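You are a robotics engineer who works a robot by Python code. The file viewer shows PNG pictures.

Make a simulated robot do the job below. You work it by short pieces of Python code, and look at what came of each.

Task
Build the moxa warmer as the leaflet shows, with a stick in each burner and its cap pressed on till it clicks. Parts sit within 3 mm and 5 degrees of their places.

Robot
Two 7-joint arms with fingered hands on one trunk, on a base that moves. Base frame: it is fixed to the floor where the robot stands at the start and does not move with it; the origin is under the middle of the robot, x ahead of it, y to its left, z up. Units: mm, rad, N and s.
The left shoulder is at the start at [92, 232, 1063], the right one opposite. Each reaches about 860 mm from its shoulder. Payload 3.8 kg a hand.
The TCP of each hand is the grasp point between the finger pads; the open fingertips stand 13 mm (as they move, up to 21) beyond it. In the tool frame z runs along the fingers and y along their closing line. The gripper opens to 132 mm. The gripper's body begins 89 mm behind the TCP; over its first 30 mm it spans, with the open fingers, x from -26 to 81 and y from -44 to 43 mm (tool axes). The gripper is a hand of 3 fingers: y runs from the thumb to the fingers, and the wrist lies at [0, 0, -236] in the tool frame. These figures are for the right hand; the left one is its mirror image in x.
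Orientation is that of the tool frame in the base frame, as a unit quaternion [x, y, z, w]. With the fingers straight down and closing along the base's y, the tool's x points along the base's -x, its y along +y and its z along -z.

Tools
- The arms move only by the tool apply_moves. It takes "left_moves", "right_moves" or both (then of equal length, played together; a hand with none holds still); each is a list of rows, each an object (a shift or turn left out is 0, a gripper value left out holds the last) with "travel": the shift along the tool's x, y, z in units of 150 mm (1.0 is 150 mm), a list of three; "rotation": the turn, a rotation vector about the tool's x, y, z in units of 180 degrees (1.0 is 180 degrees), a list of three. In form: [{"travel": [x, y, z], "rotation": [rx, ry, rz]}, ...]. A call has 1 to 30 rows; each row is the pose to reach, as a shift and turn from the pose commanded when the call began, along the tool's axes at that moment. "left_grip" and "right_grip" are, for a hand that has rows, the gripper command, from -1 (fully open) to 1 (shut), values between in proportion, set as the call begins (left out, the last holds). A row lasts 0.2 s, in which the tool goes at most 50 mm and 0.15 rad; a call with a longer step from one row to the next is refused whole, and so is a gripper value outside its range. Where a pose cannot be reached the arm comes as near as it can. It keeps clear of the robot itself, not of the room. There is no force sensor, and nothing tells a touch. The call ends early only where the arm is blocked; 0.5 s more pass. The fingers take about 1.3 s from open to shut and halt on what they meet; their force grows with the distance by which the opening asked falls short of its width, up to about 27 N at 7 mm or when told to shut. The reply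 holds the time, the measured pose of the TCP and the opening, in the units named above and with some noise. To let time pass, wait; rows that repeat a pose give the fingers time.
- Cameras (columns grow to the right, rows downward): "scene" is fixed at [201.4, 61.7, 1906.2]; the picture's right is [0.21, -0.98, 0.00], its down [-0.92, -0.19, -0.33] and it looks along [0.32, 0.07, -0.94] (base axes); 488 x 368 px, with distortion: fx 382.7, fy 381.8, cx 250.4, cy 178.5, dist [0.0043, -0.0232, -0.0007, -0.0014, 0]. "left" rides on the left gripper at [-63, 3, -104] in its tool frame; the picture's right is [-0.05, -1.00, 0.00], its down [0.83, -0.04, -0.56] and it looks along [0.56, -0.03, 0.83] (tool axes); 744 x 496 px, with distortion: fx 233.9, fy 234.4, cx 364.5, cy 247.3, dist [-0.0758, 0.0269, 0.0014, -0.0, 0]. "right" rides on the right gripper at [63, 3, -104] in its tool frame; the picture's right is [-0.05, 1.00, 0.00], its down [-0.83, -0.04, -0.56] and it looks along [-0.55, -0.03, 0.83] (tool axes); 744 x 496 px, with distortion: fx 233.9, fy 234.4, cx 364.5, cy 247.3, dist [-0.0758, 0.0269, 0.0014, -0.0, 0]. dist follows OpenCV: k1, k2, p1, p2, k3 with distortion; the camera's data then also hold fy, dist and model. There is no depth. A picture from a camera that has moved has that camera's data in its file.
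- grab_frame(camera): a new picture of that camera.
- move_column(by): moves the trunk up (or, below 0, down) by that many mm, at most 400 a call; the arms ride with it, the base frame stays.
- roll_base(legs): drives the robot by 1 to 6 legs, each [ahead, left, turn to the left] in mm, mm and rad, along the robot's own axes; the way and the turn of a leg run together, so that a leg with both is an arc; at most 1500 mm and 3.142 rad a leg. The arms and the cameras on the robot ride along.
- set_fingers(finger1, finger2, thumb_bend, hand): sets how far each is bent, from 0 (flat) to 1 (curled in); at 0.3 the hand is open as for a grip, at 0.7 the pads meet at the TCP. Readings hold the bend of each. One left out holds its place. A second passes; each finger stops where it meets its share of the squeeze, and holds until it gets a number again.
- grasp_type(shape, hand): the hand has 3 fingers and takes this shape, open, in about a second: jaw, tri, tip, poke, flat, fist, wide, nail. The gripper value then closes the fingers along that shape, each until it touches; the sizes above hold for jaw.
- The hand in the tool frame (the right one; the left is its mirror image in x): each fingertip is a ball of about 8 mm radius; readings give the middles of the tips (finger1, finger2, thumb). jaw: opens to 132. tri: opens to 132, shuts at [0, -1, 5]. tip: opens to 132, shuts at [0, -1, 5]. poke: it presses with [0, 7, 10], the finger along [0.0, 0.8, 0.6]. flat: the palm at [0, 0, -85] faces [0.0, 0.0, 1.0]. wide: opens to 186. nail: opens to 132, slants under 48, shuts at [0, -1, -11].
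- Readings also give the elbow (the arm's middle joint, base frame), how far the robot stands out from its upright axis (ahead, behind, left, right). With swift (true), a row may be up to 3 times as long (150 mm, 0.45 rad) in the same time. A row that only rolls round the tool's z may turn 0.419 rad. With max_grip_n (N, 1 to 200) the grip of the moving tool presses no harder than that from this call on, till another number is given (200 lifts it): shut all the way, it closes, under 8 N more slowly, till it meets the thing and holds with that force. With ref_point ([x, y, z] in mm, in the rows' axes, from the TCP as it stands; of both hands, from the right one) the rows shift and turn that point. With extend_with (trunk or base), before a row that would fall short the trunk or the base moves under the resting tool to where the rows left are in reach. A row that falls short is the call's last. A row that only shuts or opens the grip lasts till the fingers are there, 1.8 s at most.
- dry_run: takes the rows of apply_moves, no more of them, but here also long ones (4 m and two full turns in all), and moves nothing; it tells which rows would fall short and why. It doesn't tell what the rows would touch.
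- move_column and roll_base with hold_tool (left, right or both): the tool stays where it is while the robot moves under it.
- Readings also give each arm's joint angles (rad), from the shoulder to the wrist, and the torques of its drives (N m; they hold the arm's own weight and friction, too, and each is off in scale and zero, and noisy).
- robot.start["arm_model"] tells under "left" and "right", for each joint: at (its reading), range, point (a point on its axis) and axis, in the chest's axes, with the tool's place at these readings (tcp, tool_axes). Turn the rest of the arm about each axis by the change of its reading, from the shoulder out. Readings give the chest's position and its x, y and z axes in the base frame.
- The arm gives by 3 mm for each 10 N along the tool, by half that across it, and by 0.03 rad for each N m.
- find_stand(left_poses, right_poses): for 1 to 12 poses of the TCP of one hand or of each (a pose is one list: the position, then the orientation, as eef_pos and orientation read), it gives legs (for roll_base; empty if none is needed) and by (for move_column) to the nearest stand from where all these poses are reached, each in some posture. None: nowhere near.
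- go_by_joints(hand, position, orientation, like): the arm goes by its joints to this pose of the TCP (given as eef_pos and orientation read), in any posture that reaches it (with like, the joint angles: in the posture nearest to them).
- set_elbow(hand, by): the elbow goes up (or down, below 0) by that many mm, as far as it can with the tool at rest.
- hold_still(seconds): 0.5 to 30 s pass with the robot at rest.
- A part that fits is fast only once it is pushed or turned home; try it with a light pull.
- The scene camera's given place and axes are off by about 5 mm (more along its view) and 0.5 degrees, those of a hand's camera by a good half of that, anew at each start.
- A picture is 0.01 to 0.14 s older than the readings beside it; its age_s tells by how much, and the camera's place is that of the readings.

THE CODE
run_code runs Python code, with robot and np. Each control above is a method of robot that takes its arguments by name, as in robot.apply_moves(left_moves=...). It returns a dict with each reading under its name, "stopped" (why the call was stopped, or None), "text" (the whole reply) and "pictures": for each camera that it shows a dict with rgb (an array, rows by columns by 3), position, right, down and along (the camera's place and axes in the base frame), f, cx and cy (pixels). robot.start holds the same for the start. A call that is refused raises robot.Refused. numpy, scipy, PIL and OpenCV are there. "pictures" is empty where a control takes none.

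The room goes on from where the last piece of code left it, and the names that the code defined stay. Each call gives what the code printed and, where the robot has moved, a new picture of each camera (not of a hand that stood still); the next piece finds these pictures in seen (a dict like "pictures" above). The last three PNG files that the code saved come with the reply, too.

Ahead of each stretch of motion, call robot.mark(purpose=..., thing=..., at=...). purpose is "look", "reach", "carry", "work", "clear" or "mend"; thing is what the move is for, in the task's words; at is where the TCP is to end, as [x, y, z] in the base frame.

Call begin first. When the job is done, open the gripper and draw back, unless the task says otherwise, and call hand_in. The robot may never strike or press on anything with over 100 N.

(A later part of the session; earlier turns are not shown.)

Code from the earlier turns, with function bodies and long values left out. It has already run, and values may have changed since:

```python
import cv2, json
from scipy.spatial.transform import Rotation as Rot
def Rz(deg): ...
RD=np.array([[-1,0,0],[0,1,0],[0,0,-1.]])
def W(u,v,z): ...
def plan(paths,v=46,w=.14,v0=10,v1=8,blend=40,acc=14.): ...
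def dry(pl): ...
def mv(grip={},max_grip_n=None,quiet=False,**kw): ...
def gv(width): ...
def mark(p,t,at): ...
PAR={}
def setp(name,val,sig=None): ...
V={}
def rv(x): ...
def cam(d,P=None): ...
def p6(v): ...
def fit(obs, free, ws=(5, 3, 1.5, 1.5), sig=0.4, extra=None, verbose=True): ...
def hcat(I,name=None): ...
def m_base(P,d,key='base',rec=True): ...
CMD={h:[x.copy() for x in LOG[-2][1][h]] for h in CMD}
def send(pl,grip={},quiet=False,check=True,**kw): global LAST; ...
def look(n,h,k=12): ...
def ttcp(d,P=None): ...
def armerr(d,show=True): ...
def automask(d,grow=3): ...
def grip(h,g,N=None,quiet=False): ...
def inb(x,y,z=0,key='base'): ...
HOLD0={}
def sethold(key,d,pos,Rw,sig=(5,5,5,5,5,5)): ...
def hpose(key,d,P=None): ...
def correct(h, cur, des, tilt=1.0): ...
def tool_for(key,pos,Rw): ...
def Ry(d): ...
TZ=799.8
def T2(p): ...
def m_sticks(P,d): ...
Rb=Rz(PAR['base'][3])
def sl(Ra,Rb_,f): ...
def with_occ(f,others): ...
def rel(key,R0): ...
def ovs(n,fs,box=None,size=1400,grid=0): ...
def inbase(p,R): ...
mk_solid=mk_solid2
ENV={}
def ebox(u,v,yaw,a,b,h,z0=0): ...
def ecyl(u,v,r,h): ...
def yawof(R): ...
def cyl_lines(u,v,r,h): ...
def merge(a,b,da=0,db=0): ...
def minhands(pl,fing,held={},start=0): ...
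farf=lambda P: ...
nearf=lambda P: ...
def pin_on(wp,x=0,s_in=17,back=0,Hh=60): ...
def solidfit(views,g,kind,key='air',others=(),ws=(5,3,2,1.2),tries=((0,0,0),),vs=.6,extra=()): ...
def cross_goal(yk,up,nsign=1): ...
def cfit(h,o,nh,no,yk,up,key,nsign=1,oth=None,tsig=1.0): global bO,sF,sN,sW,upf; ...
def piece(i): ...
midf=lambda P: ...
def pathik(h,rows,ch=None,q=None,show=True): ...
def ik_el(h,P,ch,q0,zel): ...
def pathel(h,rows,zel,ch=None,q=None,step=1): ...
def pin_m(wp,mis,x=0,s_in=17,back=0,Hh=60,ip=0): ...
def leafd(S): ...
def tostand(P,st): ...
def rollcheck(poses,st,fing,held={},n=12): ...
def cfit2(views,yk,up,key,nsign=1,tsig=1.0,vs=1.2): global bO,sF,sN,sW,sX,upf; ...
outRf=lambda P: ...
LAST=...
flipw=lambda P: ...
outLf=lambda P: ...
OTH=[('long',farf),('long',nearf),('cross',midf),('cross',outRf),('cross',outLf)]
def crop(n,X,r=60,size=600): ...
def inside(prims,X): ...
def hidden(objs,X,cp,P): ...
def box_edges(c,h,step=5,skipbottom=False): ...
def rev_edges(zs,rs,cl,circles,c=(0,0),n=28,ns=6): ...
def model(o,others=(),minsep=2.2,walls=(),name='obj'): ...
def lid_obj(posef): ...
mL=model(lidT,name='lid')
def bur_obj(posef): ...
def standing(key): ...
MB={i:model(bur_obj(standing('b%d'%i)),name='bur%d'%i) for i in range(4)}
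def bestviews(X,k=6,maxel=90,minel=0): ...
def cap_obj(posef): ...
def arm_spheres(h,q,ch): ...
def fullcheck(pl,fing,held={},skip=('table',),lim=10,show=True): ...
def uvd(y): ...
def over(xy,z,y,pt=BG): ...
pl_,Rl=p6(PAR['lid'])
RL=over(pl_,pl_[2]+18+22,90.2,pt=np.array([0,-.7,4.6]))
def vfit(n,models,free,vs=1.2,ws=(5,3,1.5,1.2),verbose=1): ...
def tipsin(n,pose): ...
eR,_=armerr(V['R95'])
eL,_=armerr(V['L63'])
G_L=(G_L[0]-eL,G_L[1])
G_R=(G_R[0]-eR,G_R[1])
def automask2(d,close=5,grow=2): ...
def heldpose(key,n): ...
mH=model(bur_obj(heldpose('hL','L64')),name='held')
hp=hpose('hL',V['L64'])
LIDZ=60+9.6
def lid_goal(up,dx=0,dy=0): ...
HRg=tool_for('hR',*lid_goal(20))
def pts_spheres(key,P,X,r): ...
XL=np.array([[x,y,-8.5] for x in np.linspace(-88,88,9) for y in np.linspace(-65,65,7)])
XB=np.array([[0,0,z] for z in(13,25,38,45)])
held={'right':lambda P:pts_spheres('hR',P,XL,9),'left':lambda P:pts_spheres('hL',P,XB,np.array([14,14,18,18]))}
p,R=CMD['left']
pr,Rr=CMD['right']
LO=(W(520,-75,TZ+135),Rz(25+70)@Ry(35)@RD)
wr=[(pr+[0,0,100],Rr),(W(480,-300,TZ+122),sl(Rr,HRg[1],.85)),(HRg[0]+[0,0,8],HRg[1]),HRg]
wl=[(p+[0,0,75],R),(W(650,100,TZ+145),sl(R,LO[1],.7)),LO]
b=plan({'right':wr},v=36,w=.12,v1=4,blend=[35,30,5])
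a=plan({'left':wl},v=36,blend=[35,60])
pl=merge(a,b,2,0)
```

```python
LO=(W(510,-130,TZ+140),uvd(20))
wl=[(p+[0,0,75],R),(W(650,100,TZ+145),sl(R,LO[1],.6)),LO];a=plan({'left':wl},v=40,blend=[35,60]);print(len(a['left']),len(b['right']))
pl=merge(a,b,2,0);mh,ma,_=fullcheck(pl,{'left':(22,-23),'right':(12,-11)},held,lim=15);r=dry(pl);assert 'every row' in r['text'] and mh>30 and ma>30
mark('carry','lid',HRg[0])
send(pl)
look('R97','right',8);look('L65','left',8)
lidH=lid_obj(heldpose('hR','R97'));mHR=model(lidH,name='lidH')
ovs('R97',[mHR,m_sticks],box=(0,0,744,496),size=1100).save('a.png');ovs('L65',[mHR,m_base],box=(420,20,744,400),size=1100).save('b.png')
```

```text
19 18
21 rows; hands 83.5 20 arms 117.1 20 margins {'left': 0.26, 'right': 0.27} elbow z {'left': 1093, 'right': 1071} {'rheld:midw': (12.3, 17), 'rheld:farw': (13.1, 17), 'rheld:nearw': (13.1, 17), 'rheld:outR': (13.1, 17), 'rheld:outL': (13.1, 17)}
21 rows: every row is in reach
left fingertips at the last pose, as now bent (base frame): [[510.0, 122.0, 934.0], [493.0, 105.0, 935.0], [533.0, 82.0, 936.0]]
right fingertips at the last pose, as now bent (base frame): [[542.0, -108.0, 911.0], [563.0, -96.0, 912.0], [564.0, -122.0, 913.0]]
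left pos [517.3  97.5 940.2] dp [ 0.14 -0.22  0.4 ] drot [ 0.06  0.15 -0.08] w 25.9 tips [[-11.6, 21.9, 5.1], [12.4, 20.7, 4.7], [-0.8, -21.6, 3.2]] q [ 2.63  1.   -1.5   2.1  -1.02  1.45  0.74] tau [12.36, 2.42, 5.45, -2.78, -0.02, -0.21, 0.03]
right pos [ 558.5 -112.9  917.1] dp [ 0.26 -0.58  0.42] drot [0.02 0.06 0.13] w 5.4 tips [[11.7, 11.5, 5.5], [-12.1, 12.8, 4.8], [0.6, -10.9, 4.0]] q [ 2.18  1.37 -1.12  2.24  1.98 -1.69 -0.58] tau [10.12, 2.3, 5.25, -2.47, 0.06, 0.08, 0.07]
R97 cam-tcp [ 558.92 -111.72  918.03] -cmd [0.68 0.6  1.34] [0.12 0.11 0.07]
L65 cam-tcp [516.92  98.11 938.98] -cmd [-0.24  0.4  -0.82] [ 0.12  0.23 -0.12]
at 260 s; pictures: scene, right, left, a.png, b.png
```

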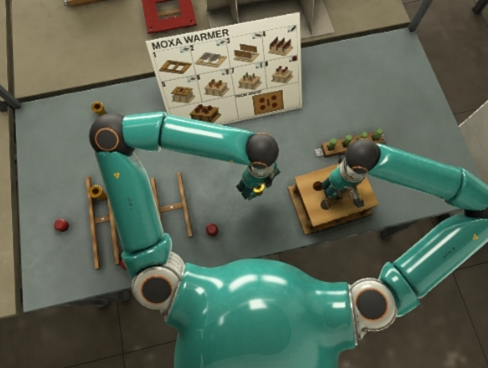

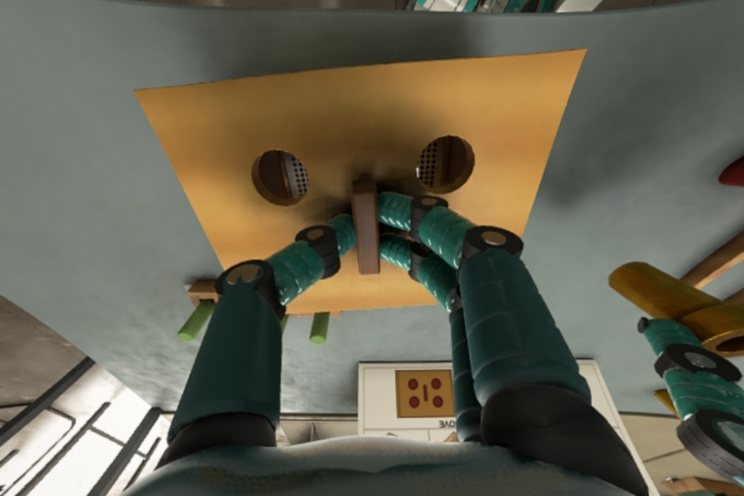

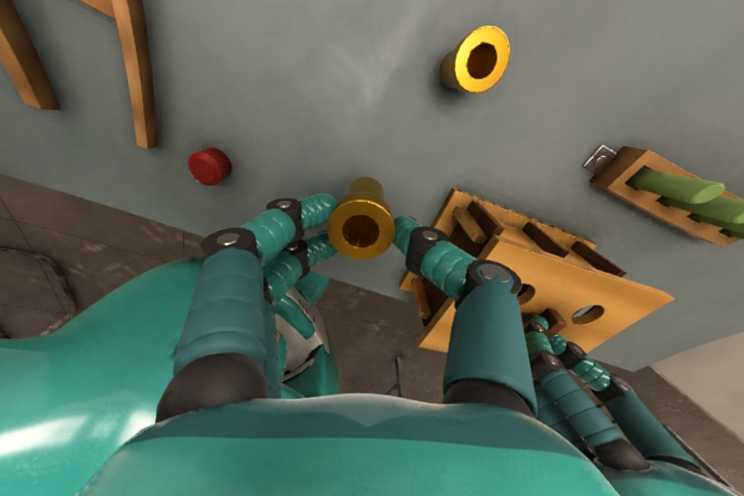

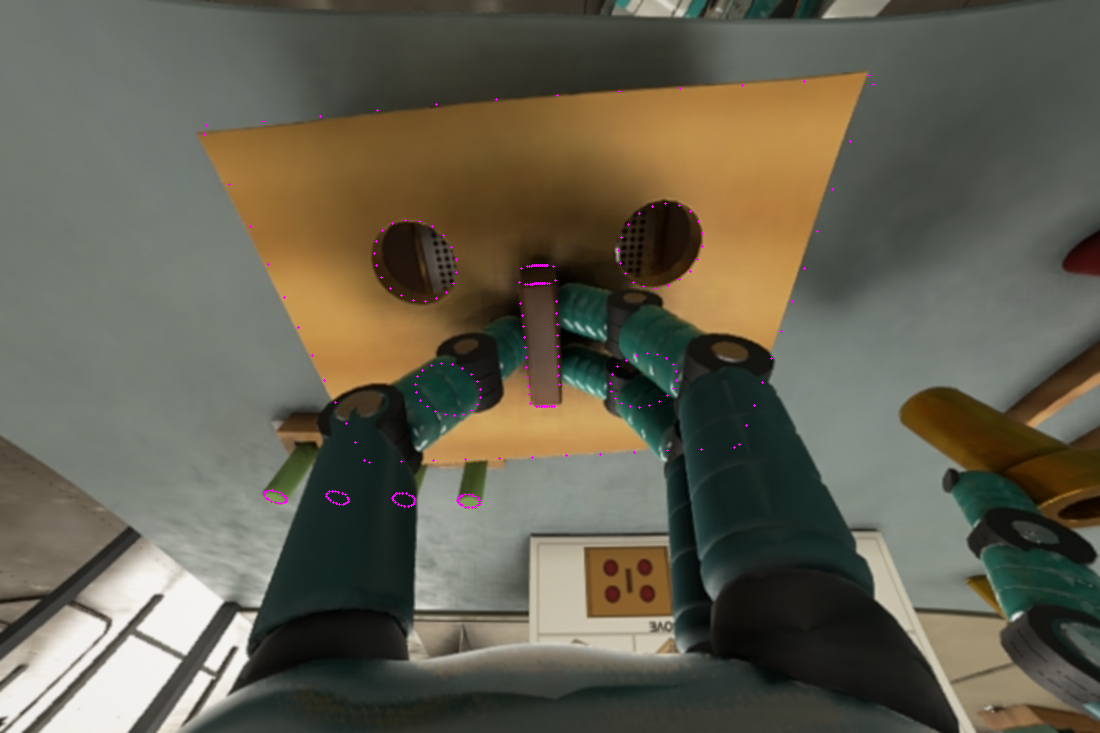

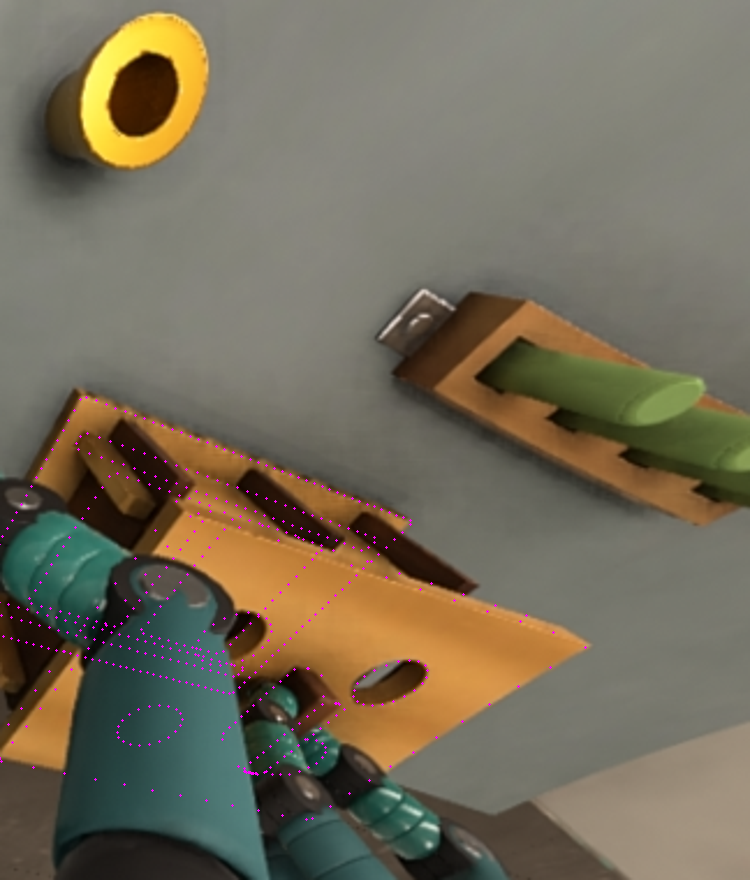

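```python
def behind(f,objs):
    def g(P,d):
        cs=f(P,d)
        if P is PAR:
            X=np.concatenate([c['X'] for c in cs]);cp=cam(d)['position'];h=np.zeros(len(X),bool)
            for dd in((0,0,0),(1.5,0,0),(-1.5,0,0),(0,1.5,0),(0,-1.5,0)):h|=hidden(objs,X+dd,cp,P)
            i=0
            for c in cs:c['vis']=~h[i:i+len(c['X'])]&c.get('vis',True);i+=len(c['X'])
        return cs
    g.__name__=f.__name__;return g
def boxmodels(objs):
    M=[behind(with_occ(m_base,OTH),objs)]
    for i,(k,f) in enumerate(OTH):M.append(behind(mk_solid(f,k,OTH[:i]+OTH[i+1:]),objs))
    return M
def lidfit(nr,nl,extraL=()):
    global lidH,mHR,BM
    lidH=lid_obj(heldpose('hR',nr));mHR=model(lidH,name='lidH');BM=boxmodels([lidH])
    for n in(nr,nl):automask2(V[n]);setp('v_'+n,np.zeros(6),[1.2]*3+[.12]*3)
    setp('hR',PAR['hR'],[2,2,2,3,3,3])
    fit([(nr,mHR)],['hR'],ws=(6,3,1.5),verbose=0)
    fit([(nl,m) for m in BM+list(extraL)],['v_'+nl],ws=(3,1.5),verbose=0)
    fit([(nr,mHR),(nr,behind(m_sticks,[lidH])),(nl,mHR)]+[(nl,m) for m in BM+list(extraL)]+[(nr,m) for m in BM[:1]],['hR','v_'+nr,'v_'+nl],ws=(3,2,1.2,1.2))
    p,R=hpose('hR',V[nr]);print('lid in base',inbase(p,R)-[0,0,LIDZ],np.degrees(Rot.from_matrix(Rb.T@R@Rz(90)).as_rotvec()));armerr(V[nr]);armerr(V[nl]);return p,R
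cur=lidfit('R97','L65',[MB[0]])
ovs('R97',[mHR,m_sticks],box=(100,0,644,400),size=1000).save('a.png');ovs('L65',[mHR]+BM,box=(390,160,690,380),size=1300).save('b.png')
```

```text
R97/lidH n=104/288 med=0.56; R97/m_sticks n=0/80 med=0.00; L65/lidH n=97/288 med=0.17; L65/m_base n=54/360 med=0.16; L65/s_wall n=42/398 med=0.30; L65/s_wall n=43/398 med=0.43; L65/s_wall n=15/302 med=0.22; L65/s_wall n=15/302 med=0.17; L65/s_wall n=56/302 med=0.47; L65/bur0 n=70/136 med=0.41; R97/m_base n=4/360 med=0.09
  hR [-1.24  0.83 15.37  0.17 -1.06  0.72] +- [0.08 0.13 0.13 0.14 0.11 0.08]
lid in base [ 0.4   0.51 20.69] [-0.91 -0.09  0.84]
R97 true [ 558.25 -111.64  917.62] err [0.01 0.68 0.93] [0.09 0.14 0.12]
L65 true [516.29  97.74 938.79] err [-0.87  0.03 -1.01] [-0.03  0.32  0.15]
at 260 s; pictures: a.png, b.png
```

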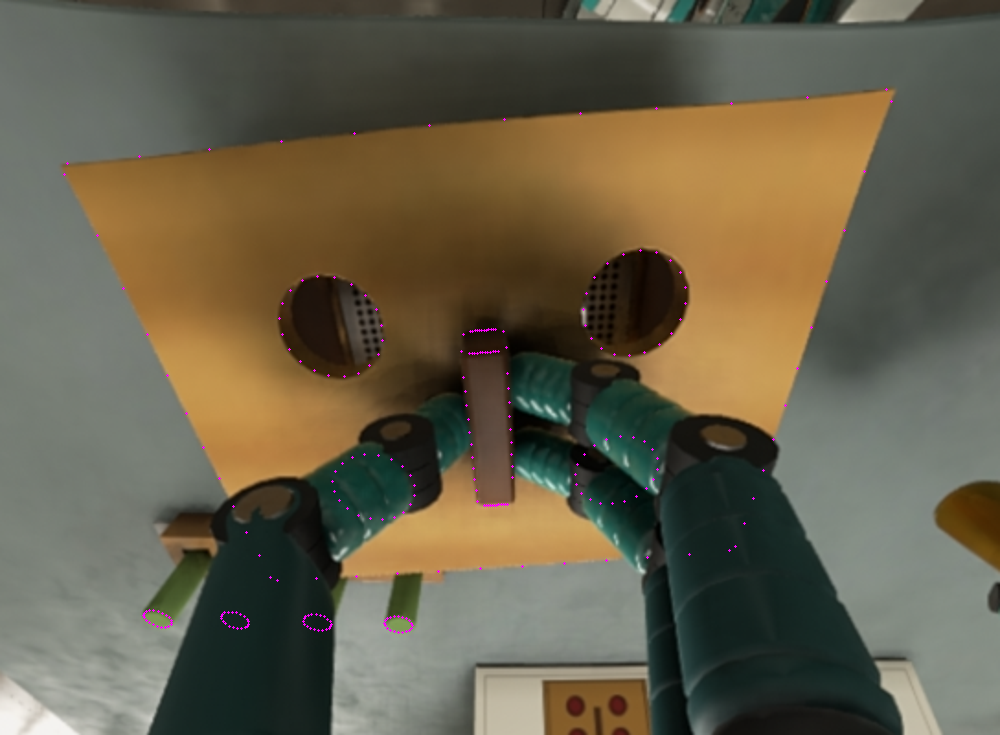

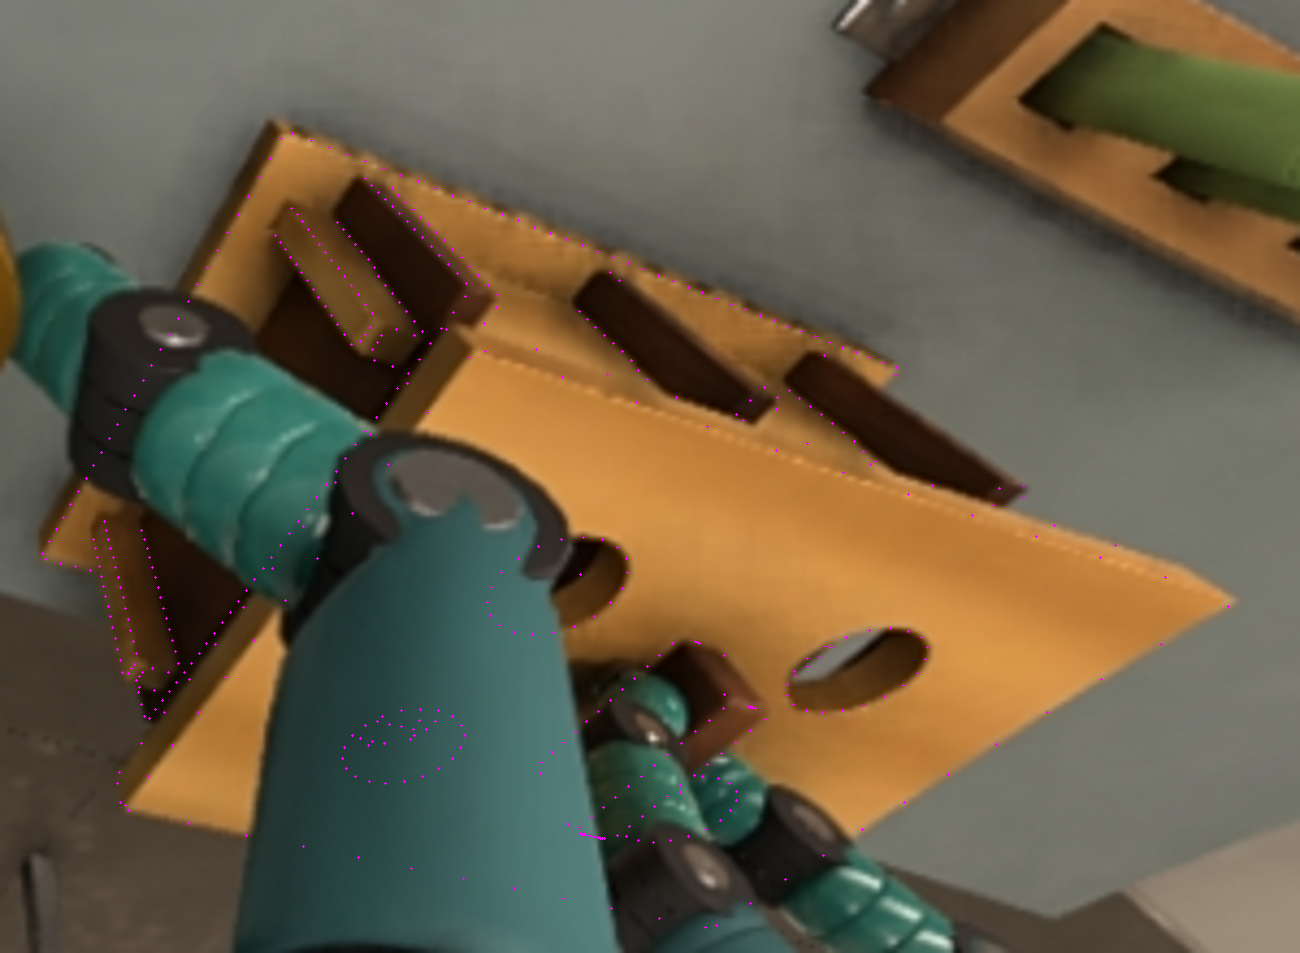

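```python
P=correct('right',cur,lid_goal(3.5))
mark('carry','lid',P[0]-[0,0,3.5])
mv(right=[(P[0]+[0,0,8],P[1]),P],v=6,v0=5,v1=3,blend=3)
look('R98','right',8);look('L66','left',8)
cur=lidfit('R98','L66',[MB[0]])
ovs('L66',[mHR]+BM,box=(390,160,690,380),size=1300).save('b.png')
```

```text
right pos [ 557.  -113.7  900.2] dp [-1.25 -0.56  0.72] drot [ 0.05  0.21 -0.08] w 5.4 tips [[11.7, 11.5, 5.5], [-12.1, 12.8, 4.8], [0.6, -10.9, 4.0]] q [ 2.14  1.38 -1.13  2.26  1.95 -1.65 -0.57] tau [9.39, 2.46, 5.03, -2.55, -0.03, 0.08, 0.03]
R98 cam-tcp [ 557.3  -112.76  900.34] -cmd [-0.95  0.39  0.86] [ 0.06  0.22 -0.  ]
L66 cam-tcp [516.66  99.78 938.55] -cmd [-0.5   2.07 -1.25] [0.01 0.06 0.05]
R98/lidH n=104/288 med=0.48; R98/m_sticks n=0/80 med=0.00; L66/lidH n=91/288 med=0.17; L66/m_base n=57/360 med=0.28; L66/s_wall n=27/398 med=0.17; L66/s_wall n=31/398 med=0.32; L66/s_wall n=9/302 med=0.05; L66/s_wall n=7/302 med=0.32; L66/s_wall n=42/302 med=0.60; L66/bur0 n=68/136 med=0.36; R98/m_base n=5/360 med=0.08
  hR [-1.31  0.82 15.43  0.22 -1.12  0.75] +- [0.08 0.12 0.13 0.14 0.11 0.07]
lid in base [-0.71  0.18  3.46] [-0.07  0.05 -0.04]
R98 true [ 557.51 -112.66  900.43] err [-0.73  0.49  0.96] [0.03 0.21 0.05]
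L66 true [516.03  98.12 938.47] err [-1.13  0.4  -1.33] [-0.18  0.15  0.15]
at 261 s; pictures: scene, right, b.png
```

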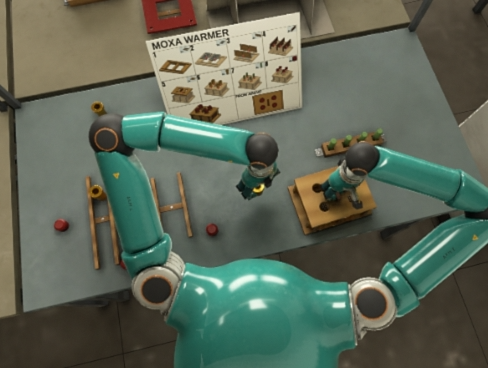

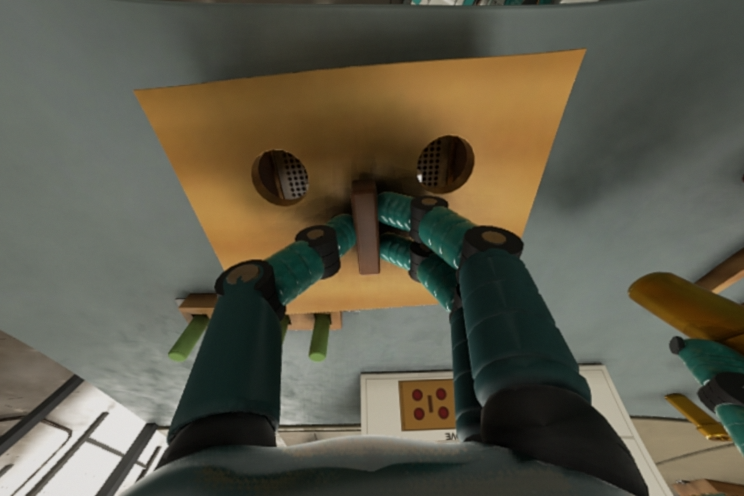

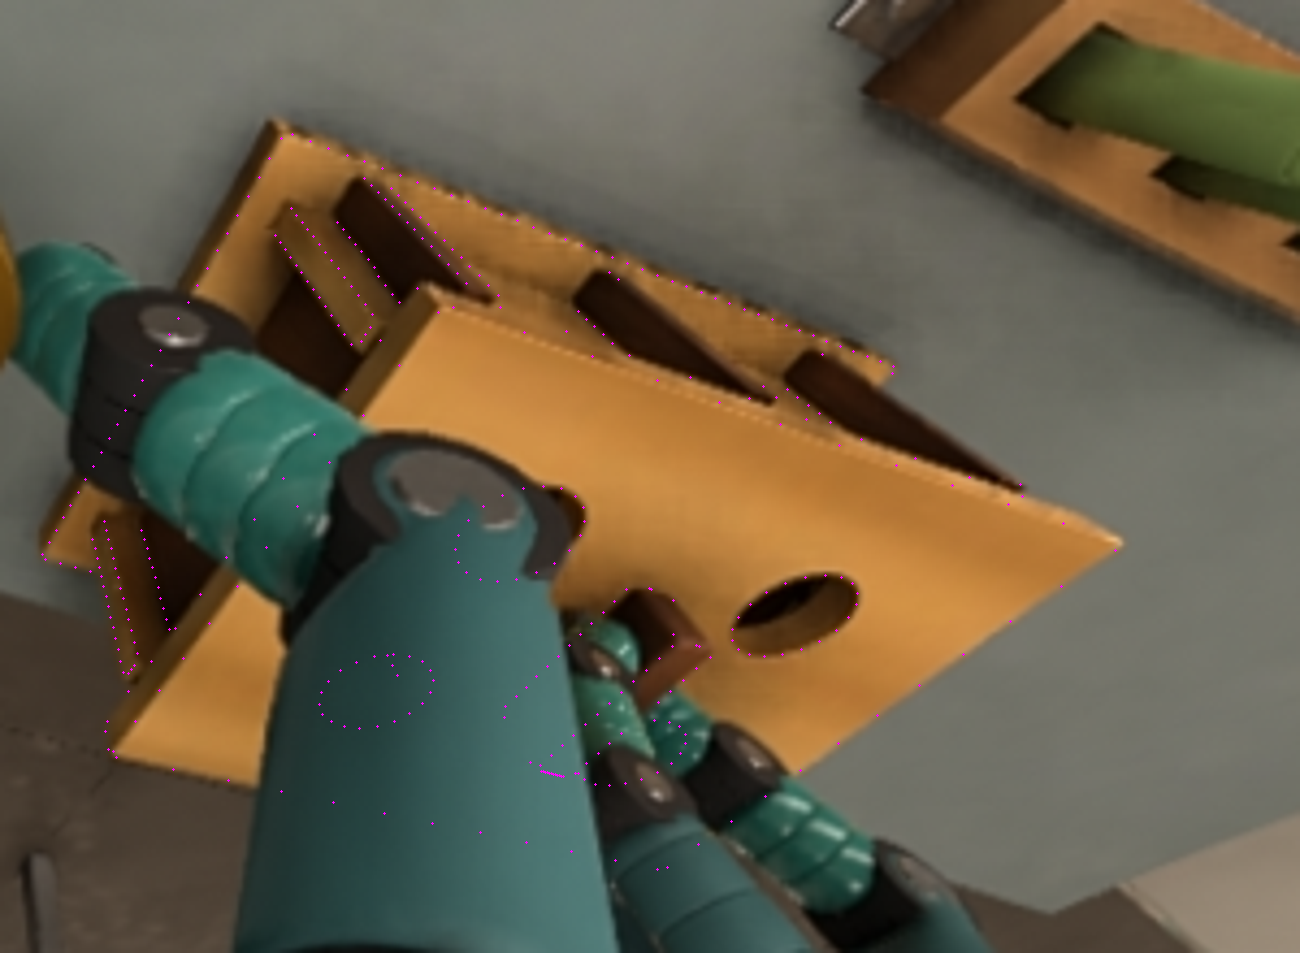

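```python
p,R=CMD['right'];P=(p+.7*Rb[:,0]-[0,0,5.2],R)
mark('work','lid',P[0])
send({'right':[(p+.7*Rb[:,0]-[0,0,2.6],R),P]})
look('R99','right',8);look('L67','left',8)
cur=lidfit('R99','L67',[MB[0]])
```

```text
right pos [ 557.9 -112.1  897.5] dp [-0.96  0.7   3.22] drot [ 0.07  0.1  -0.08] w 5.4 tips [[11.7, 11.5, 5.5], [-12.1, 12.8, 4.8], [0.6, -10.9, 4.0]] q [ 2.13  1.38 -1.13  2.26  1.94 -1.65 -0.57] tau [8.55, 2.76, 3.87, -1.77, 0.06, -0.28, 0.09]
R99 cam-tcp [ 558.65 -112.52  897.05] -cmd [-0.21  0.28  2.77] [0.08 0.22 0.11]
L67 cam-tcp [516.51 100.05 938.64] -cmd [-0.65  2.34 -1.16] [-0.01  0.04  0.06]
R99/lidH n=104/288 med=0.43; R99/m_sticks n=0/80 med=0.00; L67/lidH n=86/288 med=0.14; L67/m_base n=60/360 med=0.25; L67/s_wall n=32/398 med=0.31; L67/s_wall n=29/398 med=0.22; L67/s_wall n=6/302 med=0.05; L67/s_wall n=4/302 med=0.30; L67/s_wall n=40/302 med=0.70; L67/bur0 n=70/136 med=0.28; R99/m_base n=3/360 med=0.07
  hR [-1.32  0.92 15.11  0.13 -1.08  0.73] +- [0.08 0.11 0.13 0.15 0.11 0.07]
lid in base [0.48 0.41 0.2 ] [-0.04  0.11  0.05]
R99 true [ 558.48 -111.98  896.85] err [-0.37  0.83  2.58] [0.04 0.19 0.16]
L67 true [515.79  98.39 938.7 ] err [-1.37  0.68 -1.1 ] [-0.18  0.15  0.14]
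at 262 s; pictures: scene, right
```

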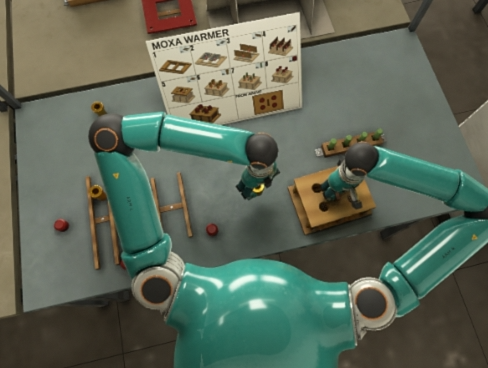

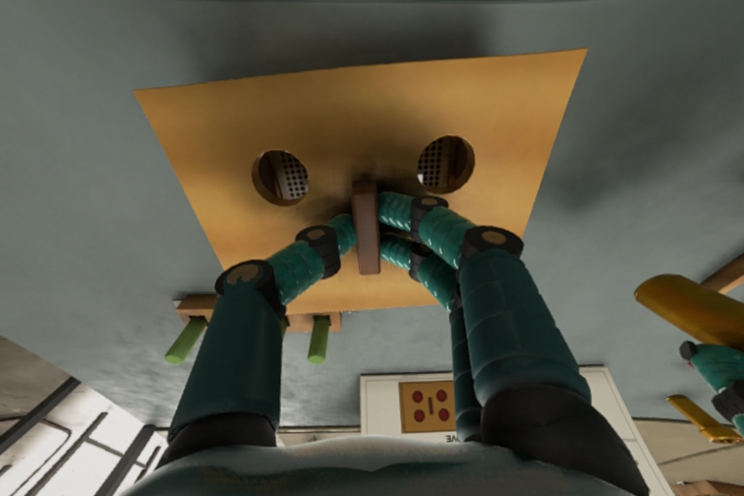

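```python
setp('lid2',np.r_[cur[0],PAR['base'][3]-90+.05],[.5,.5,.3,.2])
lidS=lid_obj(lambda P:p6(P['lid2']));mLS=model(lidS,name='lid')
q=T2(cur[0]);ENV['lid']=ebox(q[0],q[1],4,144,190,82);ENV['handle']=ebox(q[0],q[1],4,49,12,100)
def hole(nm,P=None):
    P=P or PAR;sx,sy={'A':(1,1),'B':(-1,1),'C':(1,-1),'D':(-1,-1)}[nm];p,R=p6(P['lid2']);return p+R@np.array([-sy*P['lidd'][2],sx*P['lidd'][3],0])
print({k:inbase(hole(k),None) for k in'ABCD'})
setp('hL',PAR['hL'],[1,1,1,2,2,.01]);mH=model(bur_obj(heldpose('hL','L67')),name='held')
fit([('L67',mH),('R99',mH)],['hL'],ws=(4,2,1.2,1.2))
hcat([ovs('L67',[mH],box=(300,160,420,280),size=600),ovs('R99',[mH],box=(620,250,744,380),size=600)]).save('a.png')
def bur_goal(nm,up,dyaw=0): return hole(nm)+[0,0,up-PAR['burd'][2]],Rz(dyaw)
H=tool_for('hL',*bur_goal('B',43.8+7));print(T2(H[0]),Rot.from_matrix(H[1]@RD.T).as_euler('ZYX',degrees=True))
p,R=CMD['left'];pr,Rr=CMD['right']
RW=(W(520,-480,TZ+150),uvd(-25))
b=plan({'right':[(pr+[0,0,45],Rr),RW]},blend=25);a=plan({'left':[(W(450,-240,TZ+160),sl(R,H[1],.8)),(H[0]+[0,0,10],H[1]),H]},v=32,v1=4,blend=[30,8])
pl=merge(a,b,2,0);held={'left':lambda P:pts_spheres('hL',P,XB,np.array([14,14,18,18]))}
mh,ma,_=fullcheck(pl,{'left':(22,-23),'right':(25,-26)},held,lim=12);r=dry(pl)
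```

```text
{'A': array([28.49, 42.41, 69.8 ]), 'B': array([-27.6 ,  42.36,  69.8 ]), 'C': array([ 28.56, -41.55,  69.8 ]), 'D': array([-27.53, -41.6 ,  69.8 ])}
L67/held n=67/136 med=0.12; R99/held n=6/136 med=0.36
  hL [-0.81 -0.75 53.83 -1.33 -2.59 -0.  ] +- [0.24 0.25 0.41 0.26 0.29 0.01]
[ 429.7  -298.87  942.56] [83.87 -1.04  2.76]
10 rows; hands 90.7 9 arms 91.5 9 margins {'left': 0.39, 'right': 0.26} elbow z {'left': 1161, 'right': 1116} {'r:handle': (9.7, 0), 'lheld:lid': (6.0, 9)}
10 rows: every row is in reach
left fingertips at the last pose, as now bent (base frame): [[495.0, -75.0, 939.0], [493.0, -99.0, 939.0], [537.0, -91.0, 938.0]]
right fingertips at the last pose, as now bent (base frame): [[662.0, -203.0, 944.0], [686.0, -202.0, 945.0], [674.0, -226.0, 946.0]]
at 262 s; pictures: scene, a.png
```

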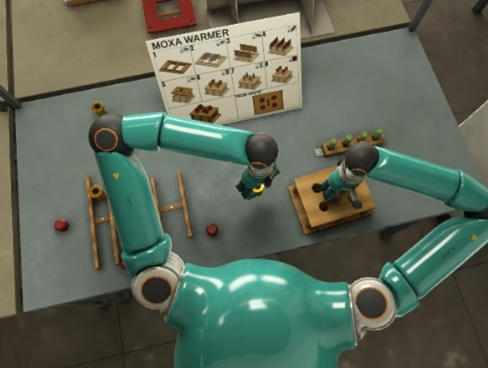

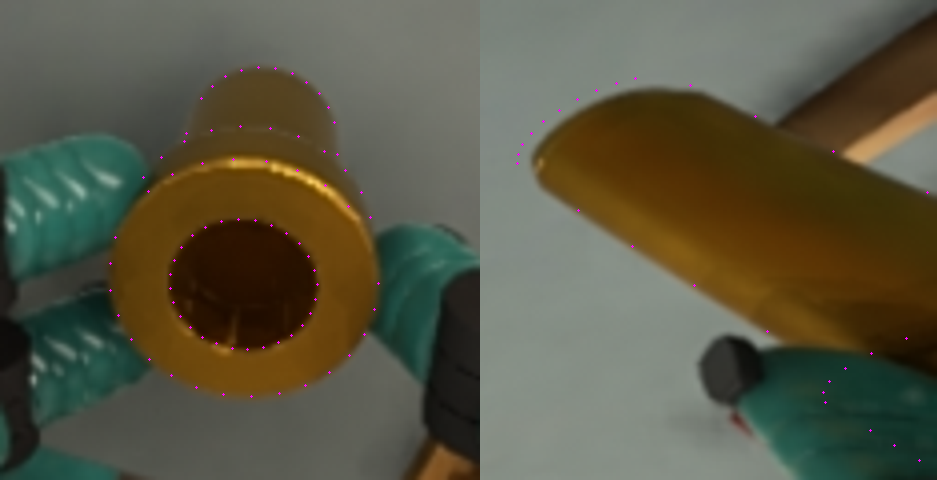

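```python
setp('bch',[2.0],1.5)
def bur_obj(posef):
    def prims(P):
        rs,rh,h1,h2,rb=P['burd'];c=P['bch'][0];return [('rev',(0,0),[0,c,h1],[rs-c,rs,rs]),('rev',(0,0),[h1,h2],[rh,rh]),('hole',(0,0),[5,h2],[rb,rb])]
    def edges(P,cl):
        rs,rh,h1,h2,rb=P['burd'];c=P['bch'][0];return rev_edges([c,h1,h1,h2],[rs,rs,rh,rh],cl,[(rh,h2),(rb,h2),(rh,h1),(rs,c)])
    return dict(pose=posef,prims=prims,edges=edges)
MB={i:model(bur_obj(standing('b%d'%i)),name='bur%d'%i) for i in range(4)}
BV={0:['L52','L53','L58','L59','R67','R90','L65'],1:['R75','R74','L21'],2:['L44','L45','R74','R81','L63'],3:['R81','R82','L43','L48']}
vs=sorted({n for v in BV.values() for n in v})
for n in vs:automask2(V[n]);setp('v_'+n,PAR['v_'+n],[.6]*3+[.08]*3)
for i in range(4):setp('b%d'%i,PAR['b%d'%i],2)
fit([(n,MB[i]) for i in BV for n in BV[i]],['burd','bch','b0','b1','b2','b3']+['v_'+n for n in vs],ws=(2,1.5,1.2))
setp('hL',PAR['hL'],[1.5,1.5,1.5,3,3,.01]);mH=model(bur_obj(heldpose('hL','L67')),name='held');setp('v_R99',PAR['v_R99'],[.5]*3+[.1]*3)
fit([('L67',mH),('R99',mH)],['hL'],ws=(4,3,2,1.2))
hcat([ovs('L67',[mH],box=(300,160,420,280),size=600),ovs('R99',[mH],box=(620,250,744,380),size=600)]).save('a.png')
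```

```text
L52/bur0 n=69/136 med=0.13; L53/bur0 n=72/136 med=0.41; L58/bur0 n=61/136 med=0.25; L59/bur0 n=68/136 med=0.15; R67/bur0 n=61/136 med=0.26; R90/bur0 n=74/136 med=0.17; L65/bur0 n=68/136 med=0.21; R75/bur1 n=83/136 med=0.22; R74/bur1 n=77/136 med=0.30; L21/bur1 n=80/136 med=0.23; L44/bur2 n=78/136 med=0.20; L45/bur2 n=66/136 med=0.22; R74/bur2 n=76/136 med=0.31; R81/bur2 n=63/136 med=0.42; L63/bur2 n=73/136 med=0.28; R81/bur3 n=71/136 med=0.27; R82/bur3 n=70/136 med=0.27; L43/bur3 n=78/136 med=0.26; L48/bur3 n=74/136 med=0.27
  burd [13.83 17.85 44.15 56.28  9.8 ] +- [0.07 0.04 0.27 0.24 0.03]
  bch [2.2] +- [0.35]
  b0 [630.91 108.72] +- [0.26 0.27]
  b1 [694.9  638.34] +- [0.41 0.39]
  b2 [628.56 686.41] +- [0.37 0.33]
  b3 [433.45 552.31] +- [0.33 0.35]
L67/held n=68/136 med=0.15; R99/held n=16/136 med=0.31
  hL [-1.1  -0.63 53.95 -1.17 -2.48 -0.  ] +- [0.22 0.25 0.17 0.27 0.29 0.01]
at 262 s; pictures: a.png
```

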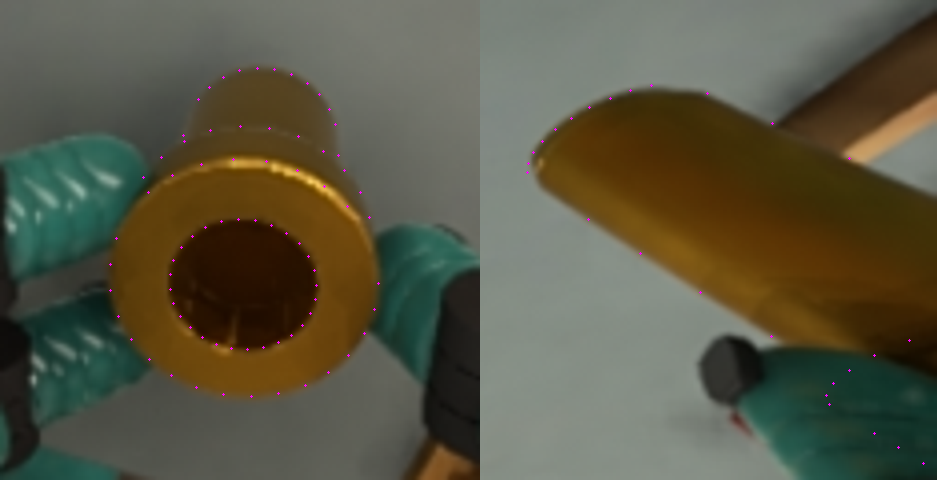

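```python
H=tool_for('hL',*bur_goal('B',44.15+5))
a=plan({'left':[(W(450,-240,TZ+160),sl(R,H[1],.8)),(H[0]+[0,0,10],H[1]),H]},v=32,v1=4,blend=[30,8]);pl=merge(a,b,2,0)
mark('clear','lid',RW[0])
grip('right',gv(48),quiet=True)
mark('carry','burner',H[0])
send(pl,quiet=True)
SEATED={}
def burfit(h,n,nm,other=None,sig=(1,1,1,1.5,1.5,.01)):
    global mH,mLo,bH
    key='hL' if h=='left' else 'hR';look(n,h,8);automask2(V[n]);setp('v_'+n,np.zeros(6),[1.3]*3+[.12]*3);vs=[n]
    bH=bur_obj(heldpose(key,n));oth=list(SEATED.values());mH=model(bH,[lidS]+oth,name='held');mLo=model(lidS,[bH]+oth,name='lid');ms=[mH,mLo]+[model(o,[bH,lidS]+[x for x in oth if x is not o],name='seat') for o in oth]
    if other:look(other[1],other[0],6);automask2(V[other[1]]);setp('v_'+other[1],np.zeros(6),[1.3]*3+[.12]*3);vs.append(other[1])
    setp(key,PAR[key],sig)
    fit([(k,m) for k in vs for m in ms],[key]+['v_'+k for k in vs],ws=(4,2,1.2,1.2))
    p,R=hpose(key,V[n]);a=R[:,2];hz=hole(nm);print('foot-hole',(p-hz)@Rb,'axis at lid top',((p+a*(hz[2]-p[2])/a[2])-hz)@Rb,'tilt',np.degrees(a@Rb)[:2],'head over lid',p[2]+PAR['burd'][2]-hz[2]);armerr(V[n])
    T=tipsin(n,(hz,Rb));print('tips',T.ravel());return (p,R),ms
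cur,ms=burfit('left','L68','B')
ovs('L68',ms,box=(150,0,700,400),size=1200).save('a.png')
```

```text
L68 cam-tcp [514.55 -87.43 940.74] -cmd [-1.19  1.99  0.09] [-0.05  0.01  0.18]
L68/held n=64/136 med=0.21; L68/lid n=120/288 med=0.28
  hL [-2.11 -0.95 53.34 -0.54 -2.81  0.  ] +- [0.43 0.43 0.48 0.37 0.48 0.01]
foot-hole [0.77 3.02 6.65] axis at lid top [0.83 3.06 0.  ] tilt [-0.54 -0.34] head over lid 50.79657329062945
L68 true [514.52 -87.3  941.69] err [-1.22  2.12  1.04] [-0.06  0.01  0.19]
tips [-11.08  22.02  56.01 -23.85   1.66  56.01  18.4  -11.79  55.75]
at 267 s; pictures: scene, right, left, a.png
```

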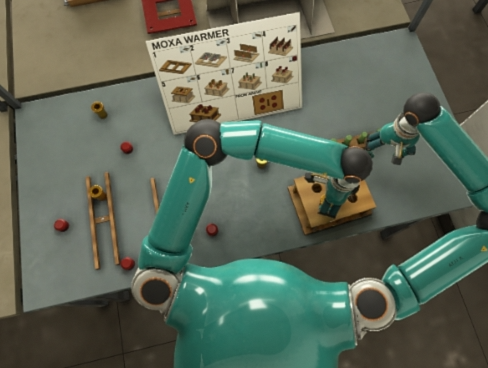

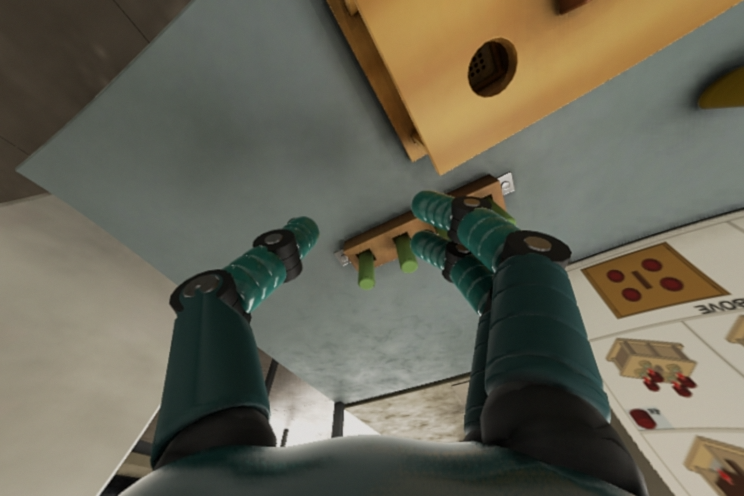

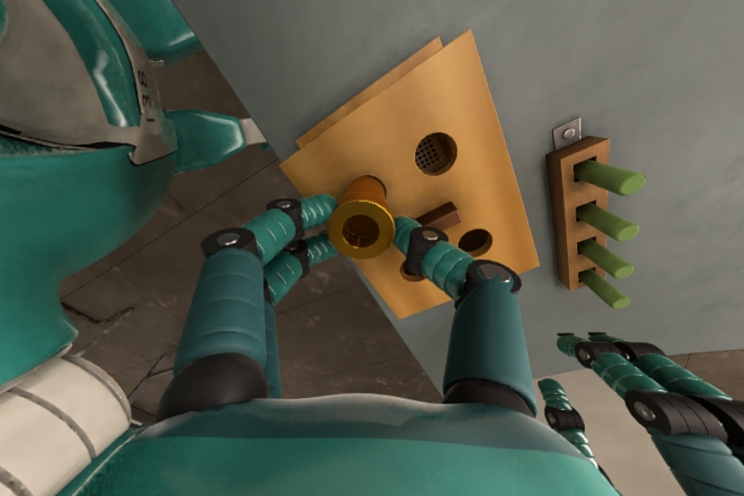

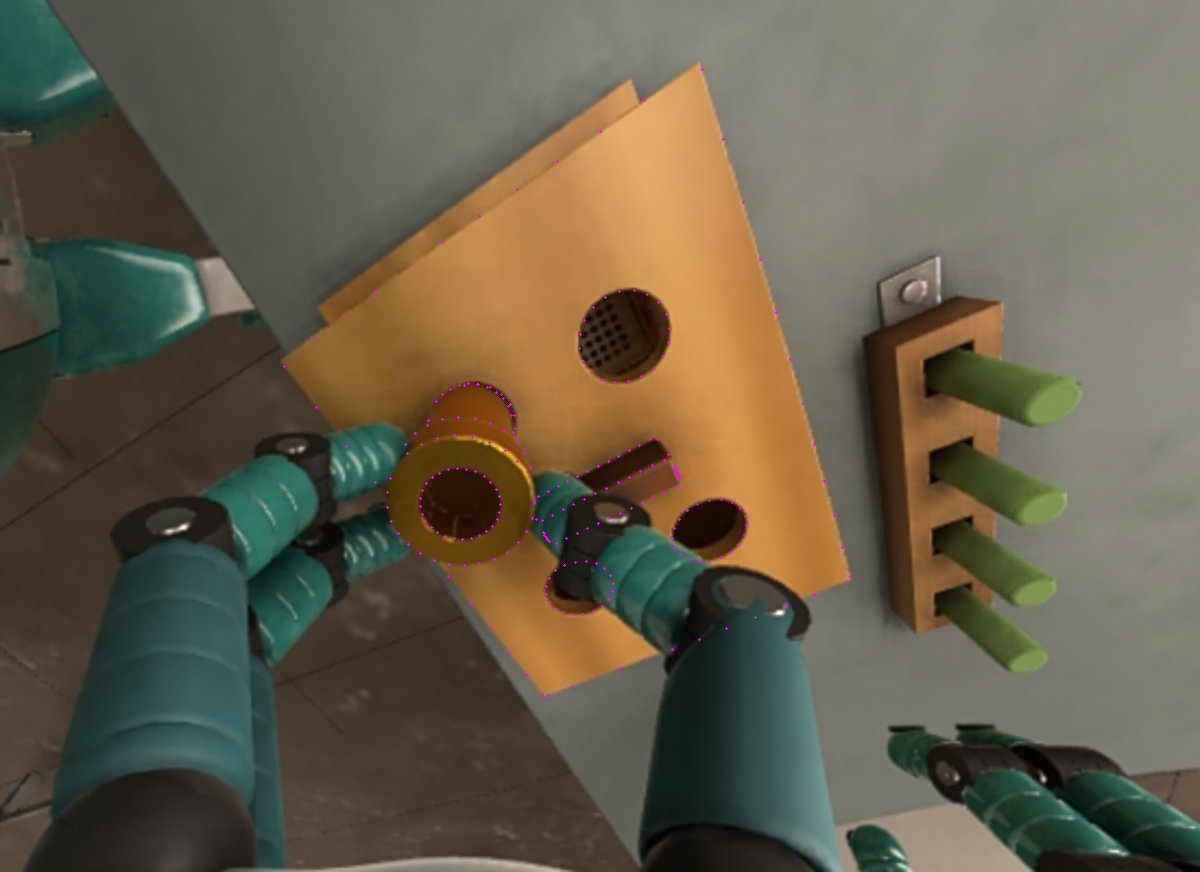

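```python
PAR['hL']=np.array([-1.45,-.75,53.8,-1.0,-2.6,0]);cur=hpose('hL',V['L68'])
def upright(cur,pos):
    a=cur[1][:,2];ax=np.cross(a,[0,0,1.]);D=Rot.from_rotvec(ax/(np.linalg.norm(ax)+1e-12)*np.arcsin(np.linalg.norm(ax))).as_matrix();return np.array(pos),D@cur[1]
def sink(h,cur,pos,first,dz,v=9):
    P=correct(h,cur,upright(cur,pos));print('shift',P[0]-CMD[h][0]);assert np.linalg.norm((P[0]-CMD[h][0])[:2])<6
    E=(P[0]-[0,0,dz],P[1]);return plan({h:[P,E]},v=v,v0=4,v1=3,blend=first),E
pl,E=sink('left',cur,hole('B')+[0,0,2.5],1.5,2.5+44.15-4.3)
mark('carry','burner',E[0])
send(pl,quiet=True)
cur,ms=burfit('left','L69','B',sig=(.7,.7,.7,1,1,.01))
ovs('L69',ms,box=(250,100,560,330),size=1000).save('a.png')
```

```text
shift [ 1.17 -2.29 -3.68]
L69 cam-tcp [516.62 -89.98 896.4 ] -cmd [-0.29  1.73  1.78] [-0.14 -0.43  0.15]
L69/held n=54/136 med=0.20; L69/lid n=121/288 med=0.39
  hL [-1.1  -0.63 53.25 -1.57 -2.67 -0.  ] +- [0.52 0.53 0.41 0.49 0.55 0.01]
foot-hole [  0.76  -1.14 -37.77] axis at lid top [ 0.71 -0.6   0.  ] tilt [-0.08  0.82] head over lid 6.3860859900391915
L69 true [516.68 -89.77 897.2 ] err [-0.23  1.94  2.58] [-0.17 -0.38  0.13]
tips [-10.36  18.81  11.37 -23.14  -1.54  11.45  19.09 -15.03  11.38]
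at 268 s; pictures: scene, left, a.png
```

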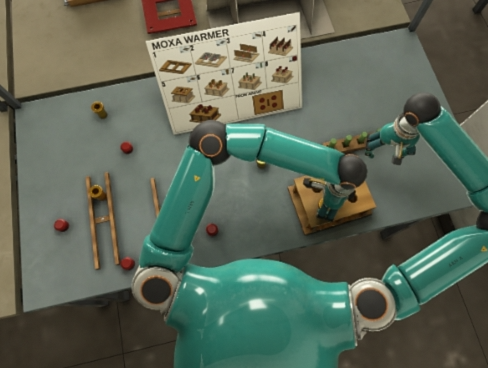

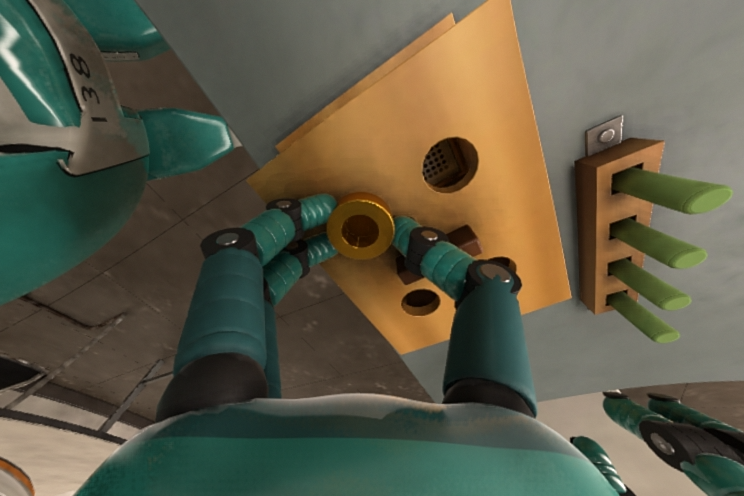

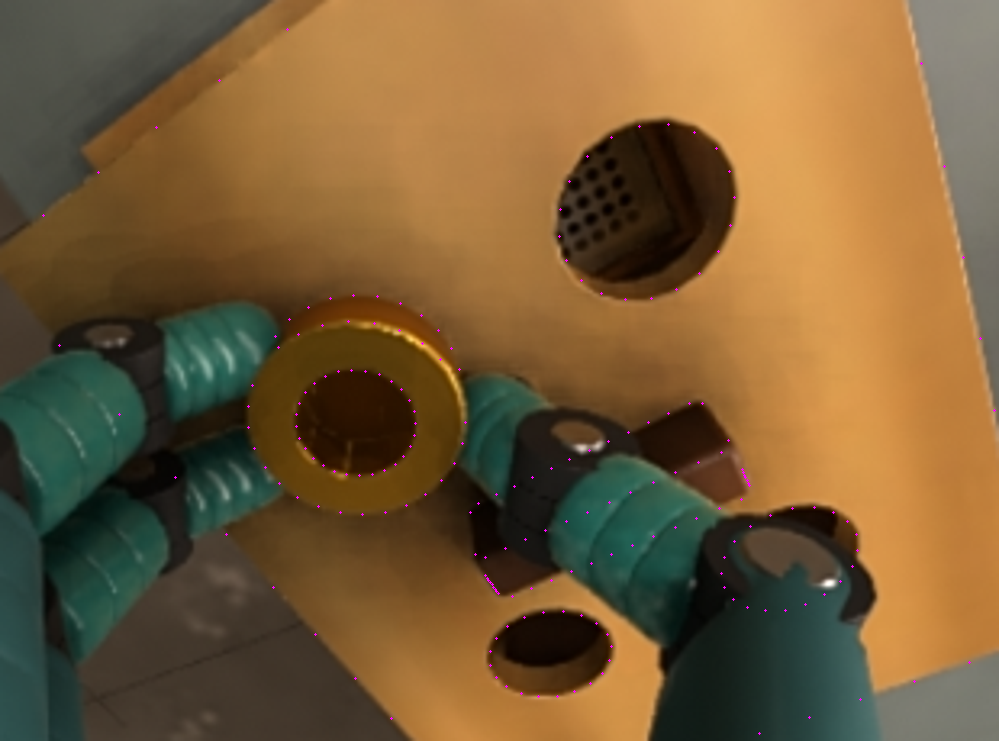

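```python
def seat(nm):
    setp('s'+nm,np.r_[hole(nm)-[0,0,PAR['burd'][2]],0,0,0],[.5,.5,2,.5,.5,.01]);SEATED[nm]=bur_obj(rel('s'+nm,np.eye(3)))
    q=T2(hole(nm));ENV['s'+nm]=ecyl(q[0],q[1],18,94)
p,R=CMD['left'];pr,Rr=CMD['right']
LB=over(PAR['b1'],TZ+56+20,59);RB=over(PAR['b0'],TZ+56+20,-51)
wl=[(p+[0,0,55],R),(W(640,20,TZ+150),R),(W(870,255,TZ+120),R),LB];wr=[(W(600,-230,TZ+140),sl(Rr,RB[1],.9)),(RB[0]+[0,0,25],RB[1]),RB]
a=plan({'left':wl},v1=6,blend=[30,80,30]);b=plan({'right':wr},v=36,v1=6,blend=[45,20]);print(len(a['left']),len(b['right']))
pl=merge(a,b,0,6);seat('B')
mh,ma,env=fullcheck(pl,{'left':(31,-32),'right':(32,-33)},skip=('table','sB','lid'),lim=12);r=dry(pl);assert 'every row' in r['text'] and mh>30 and ma>30
mark('clear','burner',p+[0,0,55])
grip('left',gv(46),quiet=True)
look('L70','left',4);automask2(V['L70']);setp('v_L70',np.zeros(6),[1.3]*3+[.12]*3);PAR['sB'][2]+=2
fit([('L70',model(SEATED['B'],[lidS])),('L70',model(lidS,[SEATED['B']]))],['sB','v_L70'],ws=(4,2,1.2));dz=PAR['sB'][2]+PAR['burd'][2]-hole('B')[2];print('head over lid',dz)
assert abs(dz)<1.5
mark('reach','burner',LB[0])
send(pl,quiet=True)
look('L71','left',6);look('R100','right',6)
def pickfit(n,M,key):
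    automask2(V[n]);setp(key,PAR[key],.4);setp('v_'+n,np.zeros(6),[1.5]*3+[.1]*3);fit([(n,M)],[key,'v_'+n],ws=(6,3,1.5,1.2));e,_=armerr(V[n]);return e
eL=pickfit('L71',MB[1],'b1');eR=pickfit('R100',MB[0],'b0')
hcat([ovs('L71',[MB[1]],box=(280,140,460,300),size=600),ovs('R100',[MB[0]],box=(280,140,460,300),size=600)]).save('a.png')
```

```text
20 12
20 rows; hands 87.2 0 arms 93.1 0 margins {'left': 0.3, 'right': 0.29} elbow z {'left': 1101, 'right': 1127} {'l:handle': (5.0, 0)}
20 rows: every row is in reach
left fingertips at the last pose, as now bent (base frame): [[672.0, 653.0, 875.0], [671.0, 629.0, 875.0], [715.0, 636.0, 876.0]]
right fingertips at the last pose, as now bent (base frame): [[635.0, 144.0, 876.0], [657.0, 134.0, 876.0], [617.0, 81.0, 876.0]]
L70 cam-tcp [515.68 -89.47 897.34] -cmd [-1.23  2.24  2.72] [-0.08 -0.41  0.13]
L70/obj n=62/136 med=0.16; L70/obj n=122/288 med=0.40
  sB [513.67 -86.99 837.64  -0.39  -0.38  -0.  ] +- [0.34 0.37 0.5  0.34 0.36 0.01]
head over lid 0.03473448943748281
L71 cam-tcp [693.45 641.7  879.14] -cmd [ 0.53  3.15 -1.26] [-0.02  0.07  0.06]
R100 cam-tcp [631.02 109.06 882.18] -cmd [-0.77 -1.46  1.78] [-0.09  0.09  0.  ]
L71/bur1 n=75/136 med=0.28
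  b1 [694.87 638.36] +- [0.39 0.39]
L71 true [693.94 641.37 880.07] err [ 1.03  2.82 -0.33] [-0.05  0.06  0.06]
R100/bur0 n=55/136 med=0.16
  b0 [630.91 108.64] +- [0.39 0.39]
R100 true [631.   110.24 880.39] err [-0.79 -0.28 -0.01] [-0.08  0.1   0.01]
at 274 s; pictures: scene, right, left, a.png
```

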